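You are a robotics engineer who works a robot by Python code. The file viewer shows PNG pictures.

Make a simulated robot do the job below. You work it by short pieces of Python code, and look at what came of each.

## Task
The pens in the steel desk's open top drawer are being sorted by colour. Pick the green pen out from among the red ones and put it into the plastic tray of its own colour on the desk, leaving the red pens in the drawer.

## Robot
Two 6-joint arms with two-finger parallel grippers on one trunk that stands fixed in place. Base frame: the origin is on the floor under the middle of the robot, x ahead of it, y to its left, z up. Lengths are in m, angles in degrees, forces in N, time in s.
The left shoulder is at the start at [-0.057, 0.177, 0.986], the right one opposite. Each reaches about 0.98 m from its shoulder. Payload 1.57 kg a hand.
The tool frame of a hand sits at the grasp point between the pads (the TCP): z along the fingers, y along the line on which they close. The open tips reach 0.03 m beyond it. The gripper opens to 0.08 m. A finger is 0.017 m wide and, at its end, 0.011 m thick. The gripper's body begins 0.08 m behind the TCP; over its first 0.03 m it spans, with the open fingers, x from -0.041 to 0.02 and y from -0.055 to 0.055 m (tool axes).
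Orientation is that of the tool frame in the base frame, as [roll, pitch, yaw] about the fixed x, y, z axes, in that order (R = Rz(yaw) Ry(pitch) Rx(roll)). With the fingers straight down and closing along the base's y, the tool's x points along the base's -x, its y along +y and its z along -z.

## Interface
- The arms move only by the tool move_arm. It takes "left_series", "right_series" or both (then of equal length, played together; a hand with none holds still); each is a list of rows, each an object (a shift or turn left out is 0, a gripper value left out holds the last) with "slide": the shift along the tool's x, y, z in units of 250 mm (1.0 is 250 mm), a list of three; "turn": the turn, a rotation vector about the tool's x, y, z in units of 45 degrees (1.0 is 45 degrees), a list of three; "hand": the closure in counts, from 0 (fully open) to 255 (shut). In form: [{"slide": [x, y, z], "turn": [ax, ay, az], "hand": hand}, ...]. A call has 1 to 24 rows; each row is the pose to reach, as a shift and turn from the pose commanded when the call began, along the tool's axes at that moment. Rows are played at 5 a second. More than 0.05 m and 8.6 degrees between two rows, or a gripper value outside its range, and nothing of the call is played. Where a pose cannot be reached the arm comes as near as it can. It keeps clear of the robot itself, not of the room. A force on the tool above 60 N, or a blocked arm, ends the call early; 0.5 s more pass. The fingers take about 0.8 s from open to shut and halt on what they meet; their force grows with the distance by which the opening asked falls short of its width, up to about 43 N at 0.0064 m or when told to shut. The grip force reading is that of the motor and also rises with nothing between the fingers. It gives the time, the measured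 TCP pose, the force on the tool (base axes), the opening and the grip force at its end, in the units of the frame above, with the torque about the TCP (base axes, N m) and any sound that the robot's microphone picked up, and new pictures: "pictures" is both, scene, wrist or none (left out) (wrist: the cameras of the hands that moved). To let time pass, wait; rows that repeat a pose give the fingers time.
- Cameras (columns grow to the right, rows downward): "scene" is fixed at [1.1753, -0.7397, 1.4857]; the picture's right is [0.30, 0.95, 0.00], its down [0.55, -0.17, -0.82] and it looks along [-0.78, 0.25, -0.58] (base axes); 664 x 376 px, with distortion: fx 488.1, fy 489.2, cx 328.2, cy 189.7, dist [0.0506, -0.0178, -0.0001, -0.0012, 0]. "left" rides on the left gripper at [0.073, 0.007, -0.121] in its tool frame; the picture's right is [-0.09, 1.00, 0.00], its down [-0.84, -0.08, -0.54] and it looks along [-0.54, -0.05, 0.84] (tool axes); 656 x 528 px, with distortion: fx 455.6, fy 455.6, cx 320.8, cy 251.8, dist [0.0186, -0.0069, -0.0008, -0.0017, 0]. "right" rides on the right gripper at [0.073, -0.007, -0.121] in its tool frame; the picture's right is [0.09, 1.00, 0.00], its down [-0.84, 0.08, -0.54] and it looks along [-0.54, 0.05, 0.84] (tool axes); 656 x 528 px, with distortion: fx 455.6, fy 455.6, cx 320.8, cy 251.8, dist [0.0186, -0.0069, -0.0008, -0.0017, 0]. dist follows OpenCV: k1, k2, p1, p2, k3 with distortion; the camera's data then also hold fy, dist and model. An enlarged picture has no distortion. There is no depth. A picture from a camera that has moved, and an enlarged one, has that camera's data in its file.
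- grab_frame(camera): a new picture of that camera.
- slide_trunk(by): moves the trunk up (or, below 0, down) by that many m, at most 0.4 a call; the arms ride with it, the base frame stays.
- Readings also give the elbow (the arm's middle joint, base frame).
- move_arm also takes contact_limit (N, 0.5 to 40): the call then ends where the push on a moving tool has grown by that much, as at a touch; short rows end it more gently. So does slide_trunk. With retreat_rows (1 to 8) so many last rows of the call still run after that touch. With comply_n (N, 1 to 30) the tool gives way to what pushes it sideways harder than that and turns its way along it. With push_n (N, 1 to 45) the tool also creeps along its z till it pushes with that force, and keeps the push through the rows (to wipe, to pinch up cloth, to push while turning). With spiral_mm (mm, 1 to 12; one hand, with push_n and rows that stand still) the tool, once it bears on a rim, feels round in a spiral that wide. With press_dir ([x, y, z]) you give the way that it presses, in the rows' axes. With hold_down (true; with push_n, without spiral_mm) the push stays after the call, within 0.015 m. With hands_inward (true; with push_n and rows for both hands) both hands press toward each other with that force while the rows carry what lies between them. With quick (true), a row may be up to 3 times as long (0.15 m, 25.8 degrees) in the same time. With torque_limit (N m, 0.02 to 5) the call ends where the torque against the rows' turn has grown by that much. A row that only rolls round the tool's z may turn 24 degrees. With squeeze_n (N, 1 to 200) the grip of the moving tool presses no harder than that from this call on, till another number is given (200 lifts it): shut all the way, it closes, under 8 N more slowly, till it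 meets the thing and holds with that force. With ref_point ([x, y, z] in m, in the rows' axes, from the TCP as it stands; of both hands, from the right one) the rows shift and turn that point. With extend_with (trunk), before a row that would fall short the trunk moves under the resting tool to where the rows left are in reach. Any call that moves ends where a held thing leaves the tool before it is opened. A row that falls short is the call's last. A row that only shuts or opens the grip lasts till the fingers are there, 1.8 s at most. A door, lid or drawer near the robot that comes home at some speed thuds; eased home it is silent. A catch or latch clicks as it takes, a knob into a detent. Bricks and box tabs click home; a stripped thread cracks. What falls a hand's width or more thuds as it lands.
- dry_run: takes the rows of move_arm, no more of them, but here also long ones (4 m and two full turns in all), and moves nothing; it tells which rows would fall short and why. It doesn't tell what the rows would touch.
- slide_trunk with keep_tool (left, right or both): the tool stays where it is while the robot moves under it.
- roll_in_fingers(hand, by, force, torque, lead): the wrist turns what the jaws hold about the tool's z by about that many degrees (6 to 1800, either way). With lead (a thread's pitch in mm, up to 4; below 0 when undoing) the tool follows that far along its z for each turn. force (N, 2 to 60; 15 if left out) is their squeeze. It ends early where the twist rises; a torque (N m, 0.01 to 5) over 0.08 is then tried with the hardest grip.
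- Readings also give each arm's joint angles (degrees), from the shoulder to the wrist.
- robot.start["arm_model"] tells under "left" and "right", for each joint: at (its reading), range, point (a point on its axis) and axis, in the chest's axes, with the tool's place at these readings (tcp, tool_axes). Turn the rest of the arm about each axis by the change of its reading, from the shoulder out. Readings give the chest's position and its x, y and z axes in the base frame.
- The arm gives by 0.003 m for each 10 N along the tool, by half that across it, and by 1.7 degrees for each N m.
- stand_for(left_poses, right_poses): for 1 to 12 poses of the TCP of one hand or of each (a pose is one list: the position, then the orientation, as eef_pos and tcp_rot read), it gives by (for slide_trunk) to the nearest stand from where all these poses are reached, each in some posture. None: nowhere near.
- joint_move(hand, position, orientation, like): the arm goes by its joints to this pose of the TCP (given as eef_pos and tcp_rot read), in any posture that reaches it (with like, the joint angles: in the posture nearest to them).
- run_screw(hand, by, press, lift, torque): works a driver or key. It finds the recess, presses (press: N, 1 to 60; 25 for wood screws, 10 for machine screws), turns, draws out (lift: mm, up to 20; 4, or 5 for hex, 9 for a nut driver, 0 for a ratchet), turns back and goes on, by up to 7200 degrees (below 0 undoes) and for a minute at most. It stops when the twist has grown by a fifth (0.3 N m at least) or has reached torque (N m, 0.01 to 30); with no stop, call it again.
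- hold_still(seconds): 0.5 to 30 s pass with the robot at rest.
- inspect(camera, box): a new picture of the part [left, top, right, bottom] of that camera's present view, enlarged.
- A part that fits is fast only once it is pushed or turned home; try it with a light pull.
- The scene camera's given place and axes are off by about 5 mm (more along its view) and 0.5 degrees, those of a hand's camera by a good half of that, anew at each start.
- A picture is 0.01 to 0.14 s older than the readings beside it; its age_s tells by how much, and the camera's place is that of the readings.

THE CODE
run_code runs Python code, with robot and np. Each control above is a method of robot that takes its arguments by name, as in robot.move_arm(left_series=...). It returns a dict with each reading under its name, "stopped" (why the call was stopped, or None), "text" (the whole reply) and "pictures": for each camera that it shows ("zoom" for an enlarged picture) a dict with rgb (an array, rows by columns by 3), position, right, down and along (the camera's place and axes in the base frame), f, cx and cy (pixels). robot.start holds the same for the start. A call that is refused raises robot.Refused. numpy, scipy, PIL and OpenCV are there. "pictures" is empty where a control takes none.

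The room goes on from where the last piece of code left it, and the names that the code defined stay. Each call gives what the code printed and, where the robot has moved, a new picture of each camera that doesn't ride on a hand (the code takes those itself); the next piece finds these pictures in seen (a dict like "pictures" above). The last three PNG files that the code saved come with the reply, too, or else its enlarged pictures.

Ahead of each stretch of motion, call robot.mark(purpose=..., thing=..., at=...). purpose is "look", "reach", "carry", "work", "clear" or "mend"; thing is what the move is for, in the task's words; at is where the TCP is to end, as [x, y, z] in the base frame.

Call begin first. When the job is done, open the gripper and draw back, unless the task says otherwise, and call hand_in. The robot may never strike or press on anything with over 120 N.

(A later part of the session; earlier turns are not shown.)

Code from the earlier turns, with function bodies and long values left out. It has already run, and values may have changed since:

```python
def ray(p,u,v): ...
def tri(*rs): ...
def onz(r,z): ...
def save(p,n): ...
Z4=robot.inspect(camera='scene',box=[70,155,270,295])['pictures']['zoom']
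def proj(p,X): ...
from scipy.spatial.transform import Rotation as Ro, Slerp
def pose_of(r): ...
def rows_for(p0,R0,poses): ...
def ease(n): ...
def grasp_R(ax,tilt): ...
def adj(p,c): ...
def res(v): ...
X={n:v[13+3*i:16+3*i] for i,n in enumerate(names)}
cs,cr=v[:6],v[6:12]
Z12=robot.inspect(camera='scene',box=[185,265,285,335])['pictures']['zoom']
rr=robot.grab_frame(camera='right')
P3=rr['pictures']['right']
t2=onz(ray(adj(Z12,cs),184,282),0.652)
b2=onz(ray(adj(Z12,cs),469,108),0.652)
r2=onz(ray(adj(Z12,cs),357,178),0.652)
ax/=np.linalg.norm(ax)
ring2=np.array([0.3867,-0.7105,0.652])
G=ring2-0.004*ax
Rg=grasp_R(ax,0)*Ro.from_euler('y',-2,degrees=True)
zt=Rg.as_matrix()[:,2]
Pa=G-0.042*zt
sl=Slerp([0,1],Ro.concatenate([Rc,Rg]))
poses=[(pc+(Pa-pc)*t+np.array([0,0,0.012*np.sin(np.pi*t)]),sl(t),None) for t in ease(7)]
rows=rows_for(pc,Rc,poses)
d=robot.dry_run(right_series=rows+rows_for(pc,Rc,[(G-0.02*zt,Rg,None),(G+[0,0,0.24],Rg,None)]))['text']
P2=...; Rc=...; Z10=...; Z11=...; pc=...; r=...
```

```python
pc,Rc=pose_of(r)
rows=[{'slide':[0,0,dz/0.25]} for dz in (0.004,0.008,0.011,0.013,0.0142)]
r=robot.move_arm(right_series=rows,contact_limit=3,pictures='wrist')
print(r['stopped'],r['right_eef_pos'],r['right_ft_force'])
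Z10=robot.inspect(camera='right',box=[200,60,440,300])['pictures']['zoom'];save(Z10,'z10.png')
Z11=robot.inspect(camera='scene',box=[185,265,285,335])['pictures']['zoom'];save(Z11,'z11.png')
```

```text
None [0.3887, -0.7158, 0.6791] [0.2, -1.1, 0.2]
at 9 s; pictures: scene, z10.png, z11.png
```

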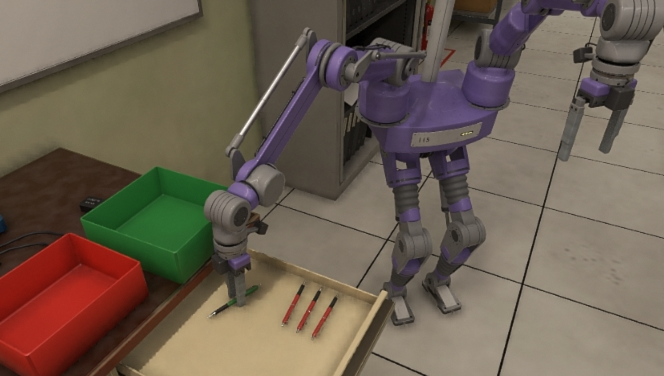

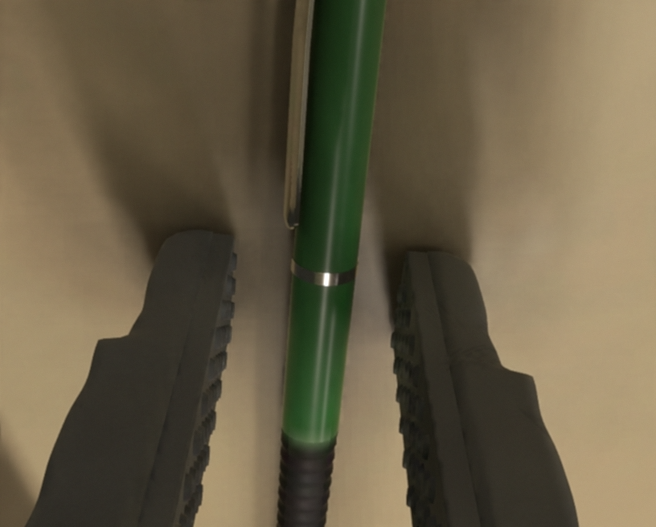

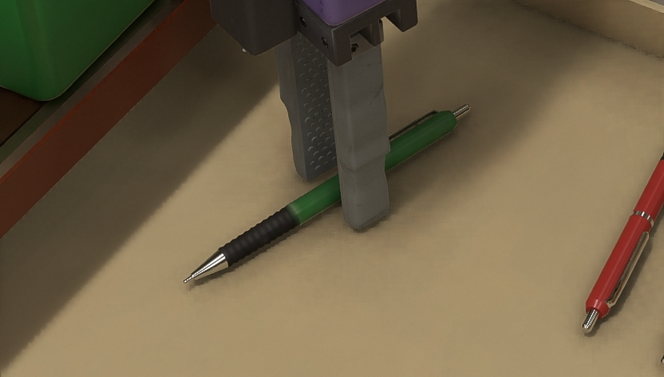

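```python
Xr=tri(ray(adj(Z10,cr),323,269),ray(adj(Z12,cs),356,178));print(Xr)
robot.mark(purpose='reach',thing='green pen',at=[0.3887,-0.7158,0.678])
r=robot.move_arm(right_series=[{'slide':[0,0,0.001/0.25],'hand':255},{'slide':[0,0,0.001/0.25],'hand':255}],squeeze_n=20,pictures='wrist')
print(r['text'])
Z10=robot.inspect(camera='right',box=[200,60,440,300])['pictures']['zoom'];save(Z10,'z10.png')
Z11=robot.inspect(camera='scene',box=[185,265,285,335])['pictures']['zoom'];save(Z11,'z11.png')
for zt_ in [0.812]:
    C=[onz(ray(adj(Z4,cs),*q),zt_) for q in [(344,263),(522,97),(294,31),(94,172)]]
    print('rim',C,np.mean(C,0))
for z in (0.73,0.735,0.74,0.745): print(z,[onz(ray(adj(Z4,cs),*q),z) for q in [(360,347),(530,180),(312,107)]])
```

```text
(array([ 0.3873, -0.7112,  0.6513]), [0.0001, 0.0001])
clock: 10.3
left_eef_pos: [0.5701, -0.0574, 1.0444]
left_tcp_rot: [180.0, 0.1, -179.9]
left_ft_force: [-0.9, -0.8, 1.5]
left_ft_torque: [0.0, -0.03, 0.02]
left_finger_gap: 0.0799
left_grip_force: 0.1
left_joint angles: [-22.0, 41.8, 0.0, 69.3, -3.2, 82.2, 22.3]
left_elbow: [0.1927, 0.0906, 1.2064]
right_eef_pos: [0.389, -0.7149, 0.6779]
right_tcp_rot: [-180.0, 2.2, 114.9]
right_ft_force: [-0.5, 0.9, 0.7]
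right_ft_torque: [0.0, 0.02, 0.07]
right_finger_gap: 0.0092
right_grip_force: 19.1
right_joint angles: [49.7, 67.7, 0.0, 118.7, 5.9, 82.4, 15.2]
right_elbow: [0.1653, -0.4208, 1.0827]
right joints allow a turn about the tool's z of: [150.0, -180.0]
trunk travel left (down, up): [-0.269, 0.059]
chest position: [-0.0861, 0.0007, 0.99]
chest axes: [[0.9891, 0.0, -0.147], [0.0, 1.0, -0.0001], [0.147, 0.0001, 0.9891]]
rim [array([ 0.3777, -0.8234,  0.812 ]), array([ 0.2008, -0.6588,  0.812 ]), array([ 0.0237, -0.8509,  0.812 ]), array([ 0.2002, -1.0153,  0.812 ])] [ 0.2006 -0.8371  0.812 ]
0.73 [array([ 0.3854, -0.826 ,  0.73  ]), array([ 0.2169, -0.6627,  0.73  ]), array([ 0.0362, -0.8501,  0.73  ])]
0.735 [array([ 0.3906, -0.8255,  0.735 ]), array([ 0.2232, -0.6632,  0.735 ]), array([ 0.0437, -0.8494,  0.735 ])]
0.74 [array([ 0.3958, -0.825 ,  0.74  ]), array([ 0.2296, -0.6638,  0.74  ]), array([ 0.0512, -0.8487,  0.74  ])]
0.745 [array([ 0.4011, -0.8245,  0.745 ]), array([ 0.2359, -0.6643,  0.745 ]), array([ 0.0587, -0.8481,  0.745 ])]
at 10 s; pictures: scene, z10.png, z11.png
```

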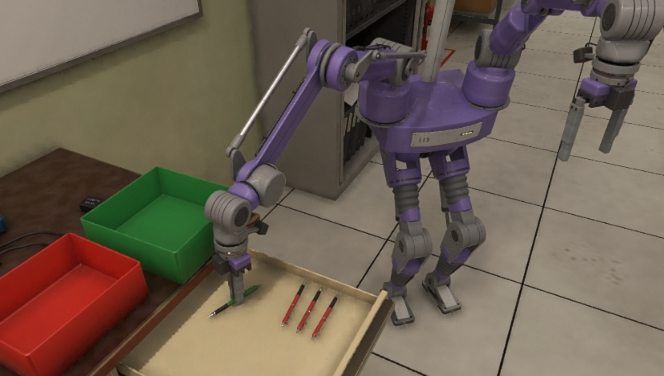

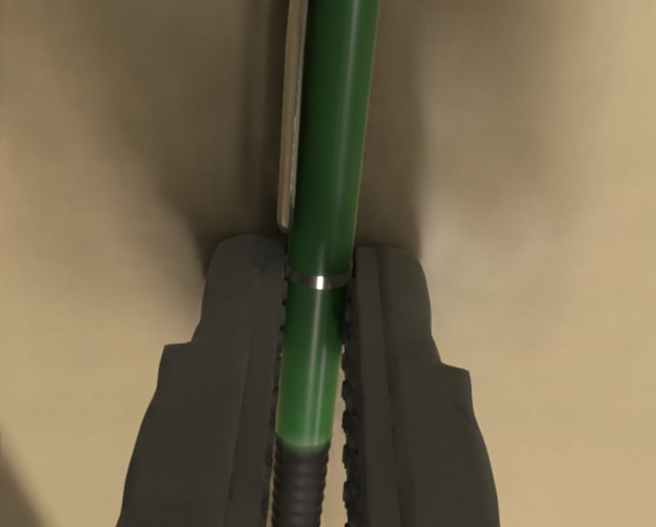

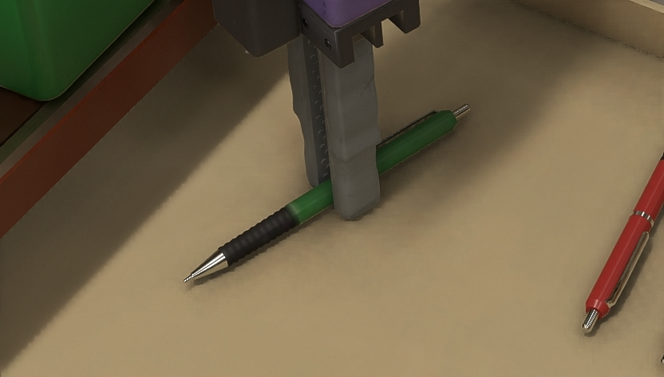

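```python
from scipy.interpolate import BSpline
pc,Rc=pose_of(r)
T=np.array([0.203,-0.830,0.787])
cp=np.array([pc,pc+[0,0,0.10],pc+[0,0,0.18],[pc[0]-0.005,pc[1]-0.003,0.905],[0.29,-0.776,0.915],[T[0],T[1],0.895],[T[0],T[1],0.83],T])
k=3;kn=np.r_[[0]*k,np.linspace(0,1,len(cp)-k+1),[1]*k]
cur=BSpline(kn,cp,k)(np.linspace(0,1,600));sarc=np.r_[0,np.cumsum(np.linalg.norm(np.diff(cur,axis=0),axis=1))]
path=[np.array([np.interp(t*sarc[-1],sarc,cur[:,i]) for i in range(3)]) for t in ease(22)]
for q in path: print(q, 'pen z %.3f tip s %.3f btn s %.3f'%(q[2]-0.031,q[0]+q[1]-0.038,q[0]+q[1]+0.031))
rows=rows_for(pc,Rc,[(q,Rc,None) for q in path])
d=robot.dry_run(right_series=rows)['text'];print(d)
ok=all(q[2]-0.031>0.84 for q in path if q[0]+q[1]-0.038<-0.41 and q[0]+q[1]+0.031>-0.49)
if 'every row' in d and ok:
    robot.mark(purpose='carry',thing='green pen',at=[T[0],T[1],0.767])
    r=robot.move_arm(right_series=rows,pictures='wrist')
    print(r['text'])
    P4=r['pictures']['right'];save(P4,'r4.png')
    Z13=robot.inspect(camera='scene',box=[110,170,230,260])['pictures']['zoom'];save(Z13,'z13.png')
```

```text
[ 0.389  -0.7149  0.6805] pen z 0.650 tip s -0.364 btn s -0.295
[ 0.389  -0.7149  0.6883] pen z 0.657 tip s -0.364 btn s -0.295
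[ 0.389  -0.7149  0.7011] pen z 0.670 tip s -0.364 btn s -0.295
[ 0.389  -0.7149  0.7187] pen z 0.688 tip s -0.364 btn s -0.295
[ 0.389  -0.7149  0.7407] pen z 0.710 tip s -0.364 btn s -0.295
[ 0.389  -0.7149  0.7666] pen z 0.736 tip s -0.364 btn s -0.295
[ 0.3889 -0.715   0.796 ] pen z 0.765 tip s -0.364 btn s -0.295
[ 0.3886 -0.7152  0.8282] pen z 0.797 tip s -0.365 btn s -0.296
[ 0.3873 -0.7159  0.8625] pen z 0.832 tip s -0.367 btn s -0.298
[ 0.3754 -0.7232  0.8943] pen z 0.863 tip s -0.386 btn s -0.317
[ 0.3464 -0.7411  0.9067] pen z 0.876 tip s -0.433 btn s -0.364
[ 0.3155 -0.7603  0.9102] pen z 0.879 tip s -0.483 btn s -0.414
[ 0.285  -0.7791  0.9096] pen z 0.879 tip s -0.532 btn s -0.463
[ 0.2561 -0.7971  0.905 ] pen z 0.874 tip s -0.579 btn s -0.510
[ 0.2304 -0.813   0.8942] pen z 0.863 tip s -0.621 btn s -0.552
[ 0.2127 -0.824   0.8741] pen z 0.843 tip s -0.649 btn s -0.580
[ 0.2057 -0.8284  0.8496] pen z 0.819 tip s -0.661 btn s -0.592
[ 0.2036 -0.8296  0.8278] pen z 0.797 tip s -0.664 btn s -0.595
[ 0.2031 -0.8299  0.8102] pen z 0.779 tip s -0.665 btn s -0.596
[ 0.203  -0.83    0.7974] pen z 0.766 tip s -0.665 btn s -0.596
[ 0.203  -0.83    0.7896] pen z 0.759 tip s -0.665 btn s -0.596
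[ 0.203 -0.83   0.787] pen z 0.756 tip s -0.665 btn s -0.596
every row is in reach
clock: 15.0
left_eef_pos: [0.5702, -0.0575, 1.0444]
left_tcp_rot: [180.0, 0.1, -179.9]
left_ft_force: [0.2, -0.2, 0.2]
left_ft_torque: [-0.01, 0.0, 0.04]
left_finger_gap: 0.0799
left_grip_force: 0.0
left_joint angles: [-22.0, 41.9, 0.0, 69.2, -3.2, 82.2, 22.3]
left_elbow: [0.1927, 0.0906, 1.2064]
right_eef_pos: [0.2036, -0.8287, 0.7868]
right_tcp_rot: [179.9, 2.2, 114.9]
right_ft_force: [0.6, 0.0, -0.1]
right_ft_torque: [0.0, -0.01, 0.0]
right_finger_gap: 0.0091
right_grip_force: 18.7
right_joint angles: [68.8, 59.8, 0.0, 111.1, 8.1, 84.7, -3.9]
right_elbow: [0.0759, -0.4534, 1.1422]
right joints allow a turn about the tool's z of: [170.0, -160.0]
trunk travel left (down, up): [-0.269, 0.059]
chest position: [-0.086, 0.0006, 0.9901]
chest axes: [[0.9891, 0.0, -0.1471], [0.0, 1.0, 0.0], [0.1471, 0.0, 0.9891]]
at 15 s; pictures: scene, r4.png, z13.png
```

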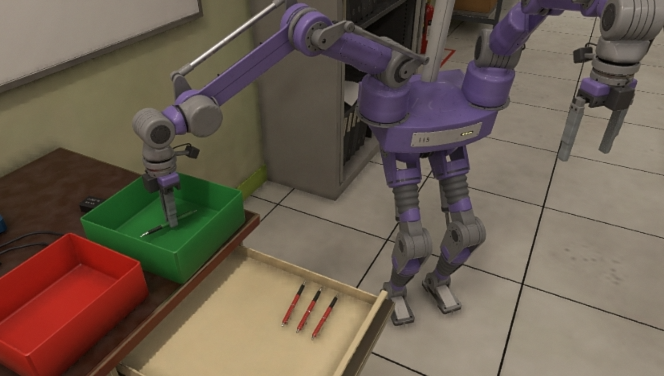

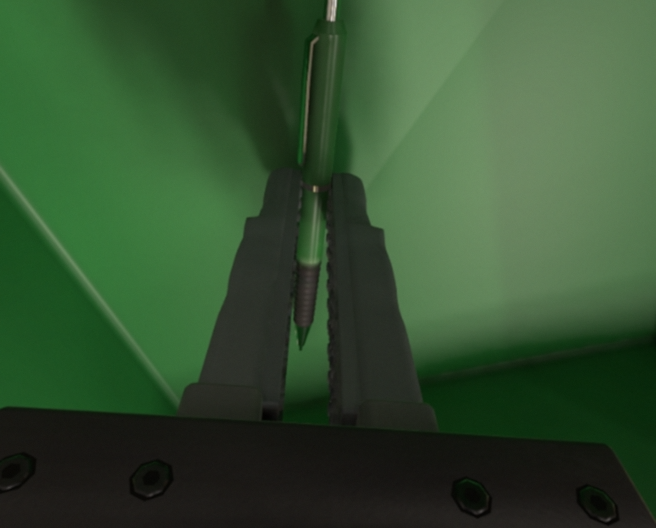

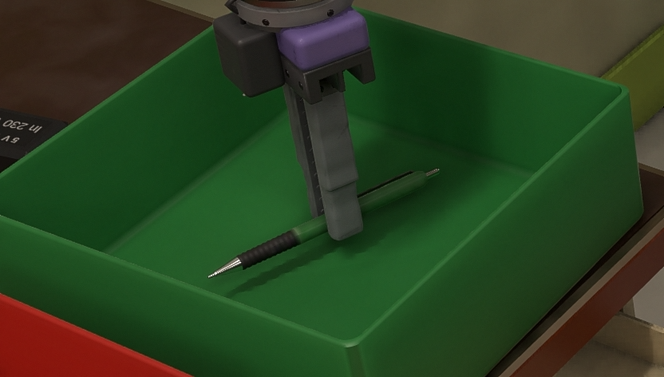

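```python
pc,Rc=pose_of(r)
rows=rows_for(pc,Rc,[(pc-[0,0,dz],Rc,None) for dz in (0.005,0.009,0.012,0.014,0.016,0.018,0.020,0.022,0.024,0.026,0.028,0.030,0.032)])
r=robot.move_arm(right_series=rows,contact_limit=2.5,pictures='wrist')
print(r['text'])
save(r['pictures']['right'],'r4.png')
Z13=robot.inspect(camera='scene',box=[110,170,230,260])['pictures']['zoom'];save(Z13,'z13.png')
```

```text
clock: 16.9
left_eef_pos: [0.5701, -0.0574, 1.0444]
left_tcp_rot: [180.0, 0.1, -179.9]
left_ft_force: [0.1, -0.2, -0.3]
left_ft_torque: [0.01, 0.05, 0.0]
left_finger_gap: 0.0799
left_grip_force: 0.1
left_joint angles: [-22.0, 41.9, 0.0, 69.2, -3.2, 82.2, 22.3]
left_elbow: [0.1927, 0.0906, 1.2064]
right_eef_pos: [0.2031, -0.8305, 0.7722]
right_tcp_rot: [179.9, 2.2, 114.9]
right_ft_force: [-0.5, -0.8, -0.2]
right_ft_torque: [-0.01, 0.01, 0.01]
right_finger_gap: 0.0091
right_grip_force: 18.3
right_joint angles: [68.6, 61.2, 0.0, 112.6, 8.1, 84.7, -3.8]
right_elbow: [0.0738, -0.4596, 1.133]
right joints allow a turn about the tool's z of: [170.0, -160.0]
trunk travel left (down, up): [-0.269, 0.059]
chest position: [-0.086, 0.0007, 0.99]
chest axes: [[0.9891, 0.0, -0.1471], [0.0, 1.0, -0.0001], [0.1471, 0.0001, 0.9891]]
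stopped in row 7 (right hand): the force on the tool changed by as much as was asked; the commanded pose now lies on the row's line, as far along as the tool got
at 17 s; pictures: scene, r4.png, z13.png
```

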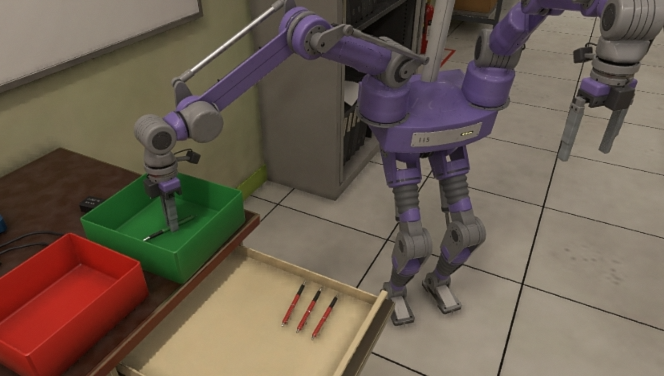

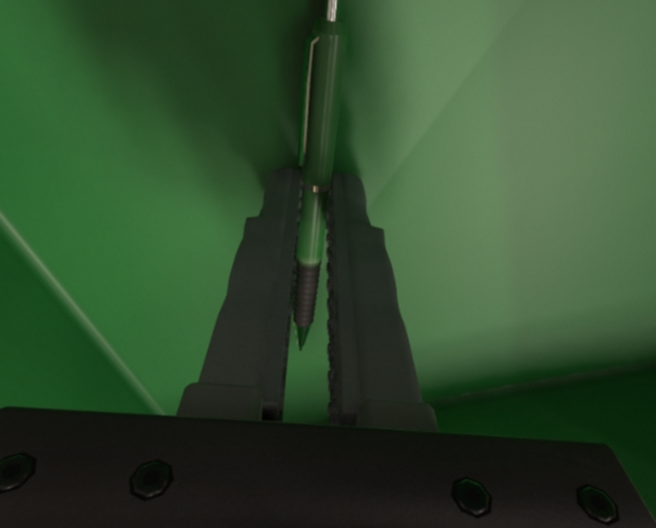

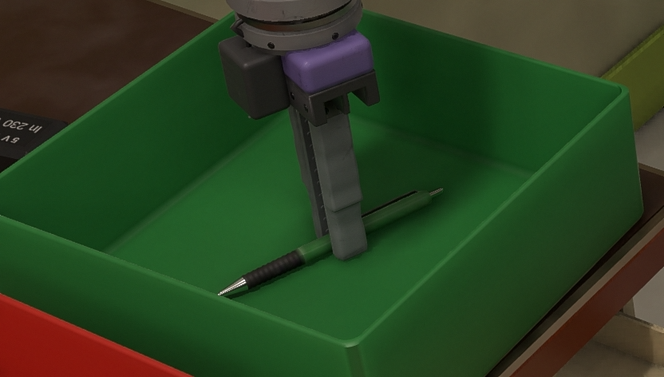

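```python
pc,Rc=pose_of(r)
E=pc+np.array([0.0,0.10,0.22]);ctrl=pc+[0,0,0.18]
poses=[(pc,Rc,165),(pc+[0,0,0.002],Rc,165)]
for t in ease(11):
    poses.append(((1-t)**2*pc+2*t*(1-t)*ctrl+t*t*E,Rc,165*(1-t)))
rows=rows_for(pc,Rc,poses)
print(max(np.linalg.norm(a[0]-b[0]) for a,b in zip(poses,poses[1:])))
d=robot.dry_run(right_series=rows)['text'];print(d)
if 'every row' in d:
    robot.mark(purpose='clear',thing='green pen',at=E.tolist())
    r=robot.move_arm(right_series=rows,pictures='wrist')
    print(r['text'])
    save(r['pictures']['right'],'r5.png')
    save(robot.inspect(camera='scene',box=[70,155,270,295])['pictures']['zoom'],'z14.png')
    save(robot.inspect(camera='scene',box=[60,140,410,376])['pictures']['zoom'],'z15.png')
```

```text
0.03671715915669559
every row is in reach
clock: 20.2
left_eef_pos: [0.5701, -0.0575, 1.0444]
left_tcp_rot: [180.0, 0.1, -179.9]
left_ft_force: [1.1, -0.8, -0.4]
left_ft_torque: [-0.04, -0.02, 0.03]
left_finger_gap: 0.0799
left_grip_force: 0.0
left_joint angles: [-22.0, 41.9, 0.0, 69.2, -3.2, 82.2, 22.3]
left_elbow: [0.1927, 0.0906, 1.2064]
right_eef_pos: [0.2007, -0.7294, 0.9916]
right_tcp_rot: [179.8, 2.1, 114.8]
right_ft_force: [0.2, 0.1, -0.3]
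right_ft_torque: [-0.02, 0.04, 0.01]
right_finger_gap: 0.079
right_grip_force: 0.0
right_joint angles: [68.3, 30.3, 0.0, 96.4, 8.3, 84.8, -3.4]
right_elbow: [0.0489, -0.3373, 1.2692]
right joints allow a turn about the tool's z of: [170.0, -160.0]
trunk travel left (down, up): [-0.269, 0.059]
chest position: [-0.0861, 0.0006, 0.9901]
chest axes: [[0.9891, 0.0, -0.147], [0.0, 1.0, 0.0], [0.147, 0.0, 0.9891]]
at 20 s; pictures: scene, r5.png, z14.png, z15.png
```

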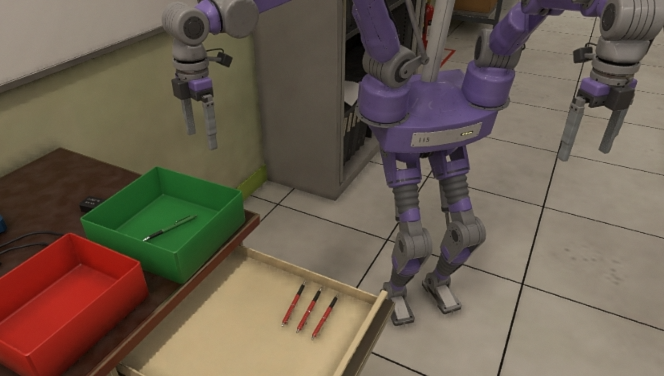

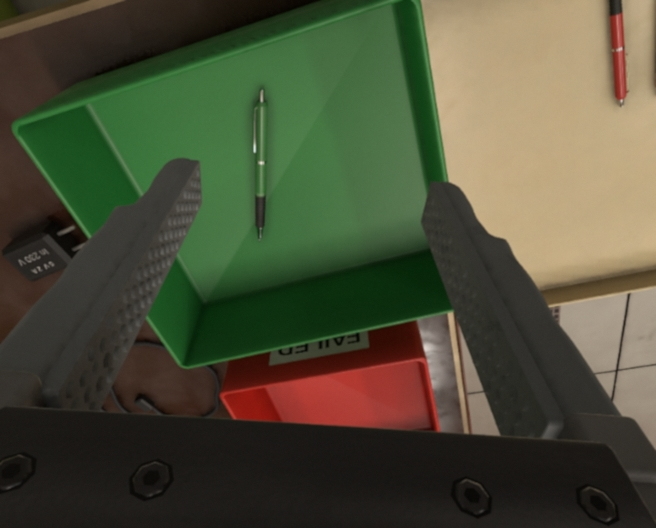

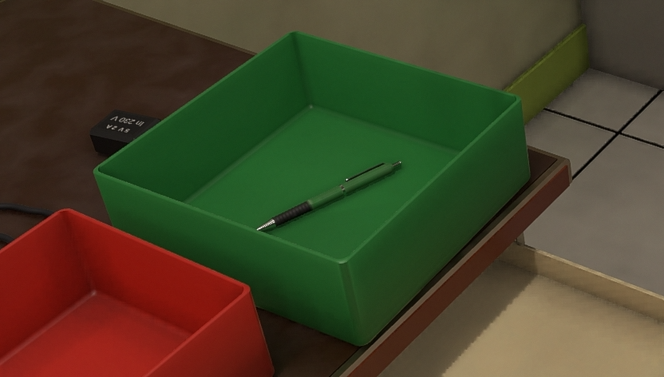

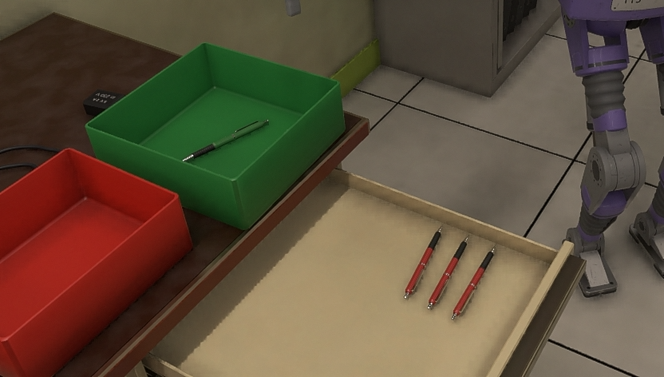

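Request:
hand_in()

```text
Handed in.
```

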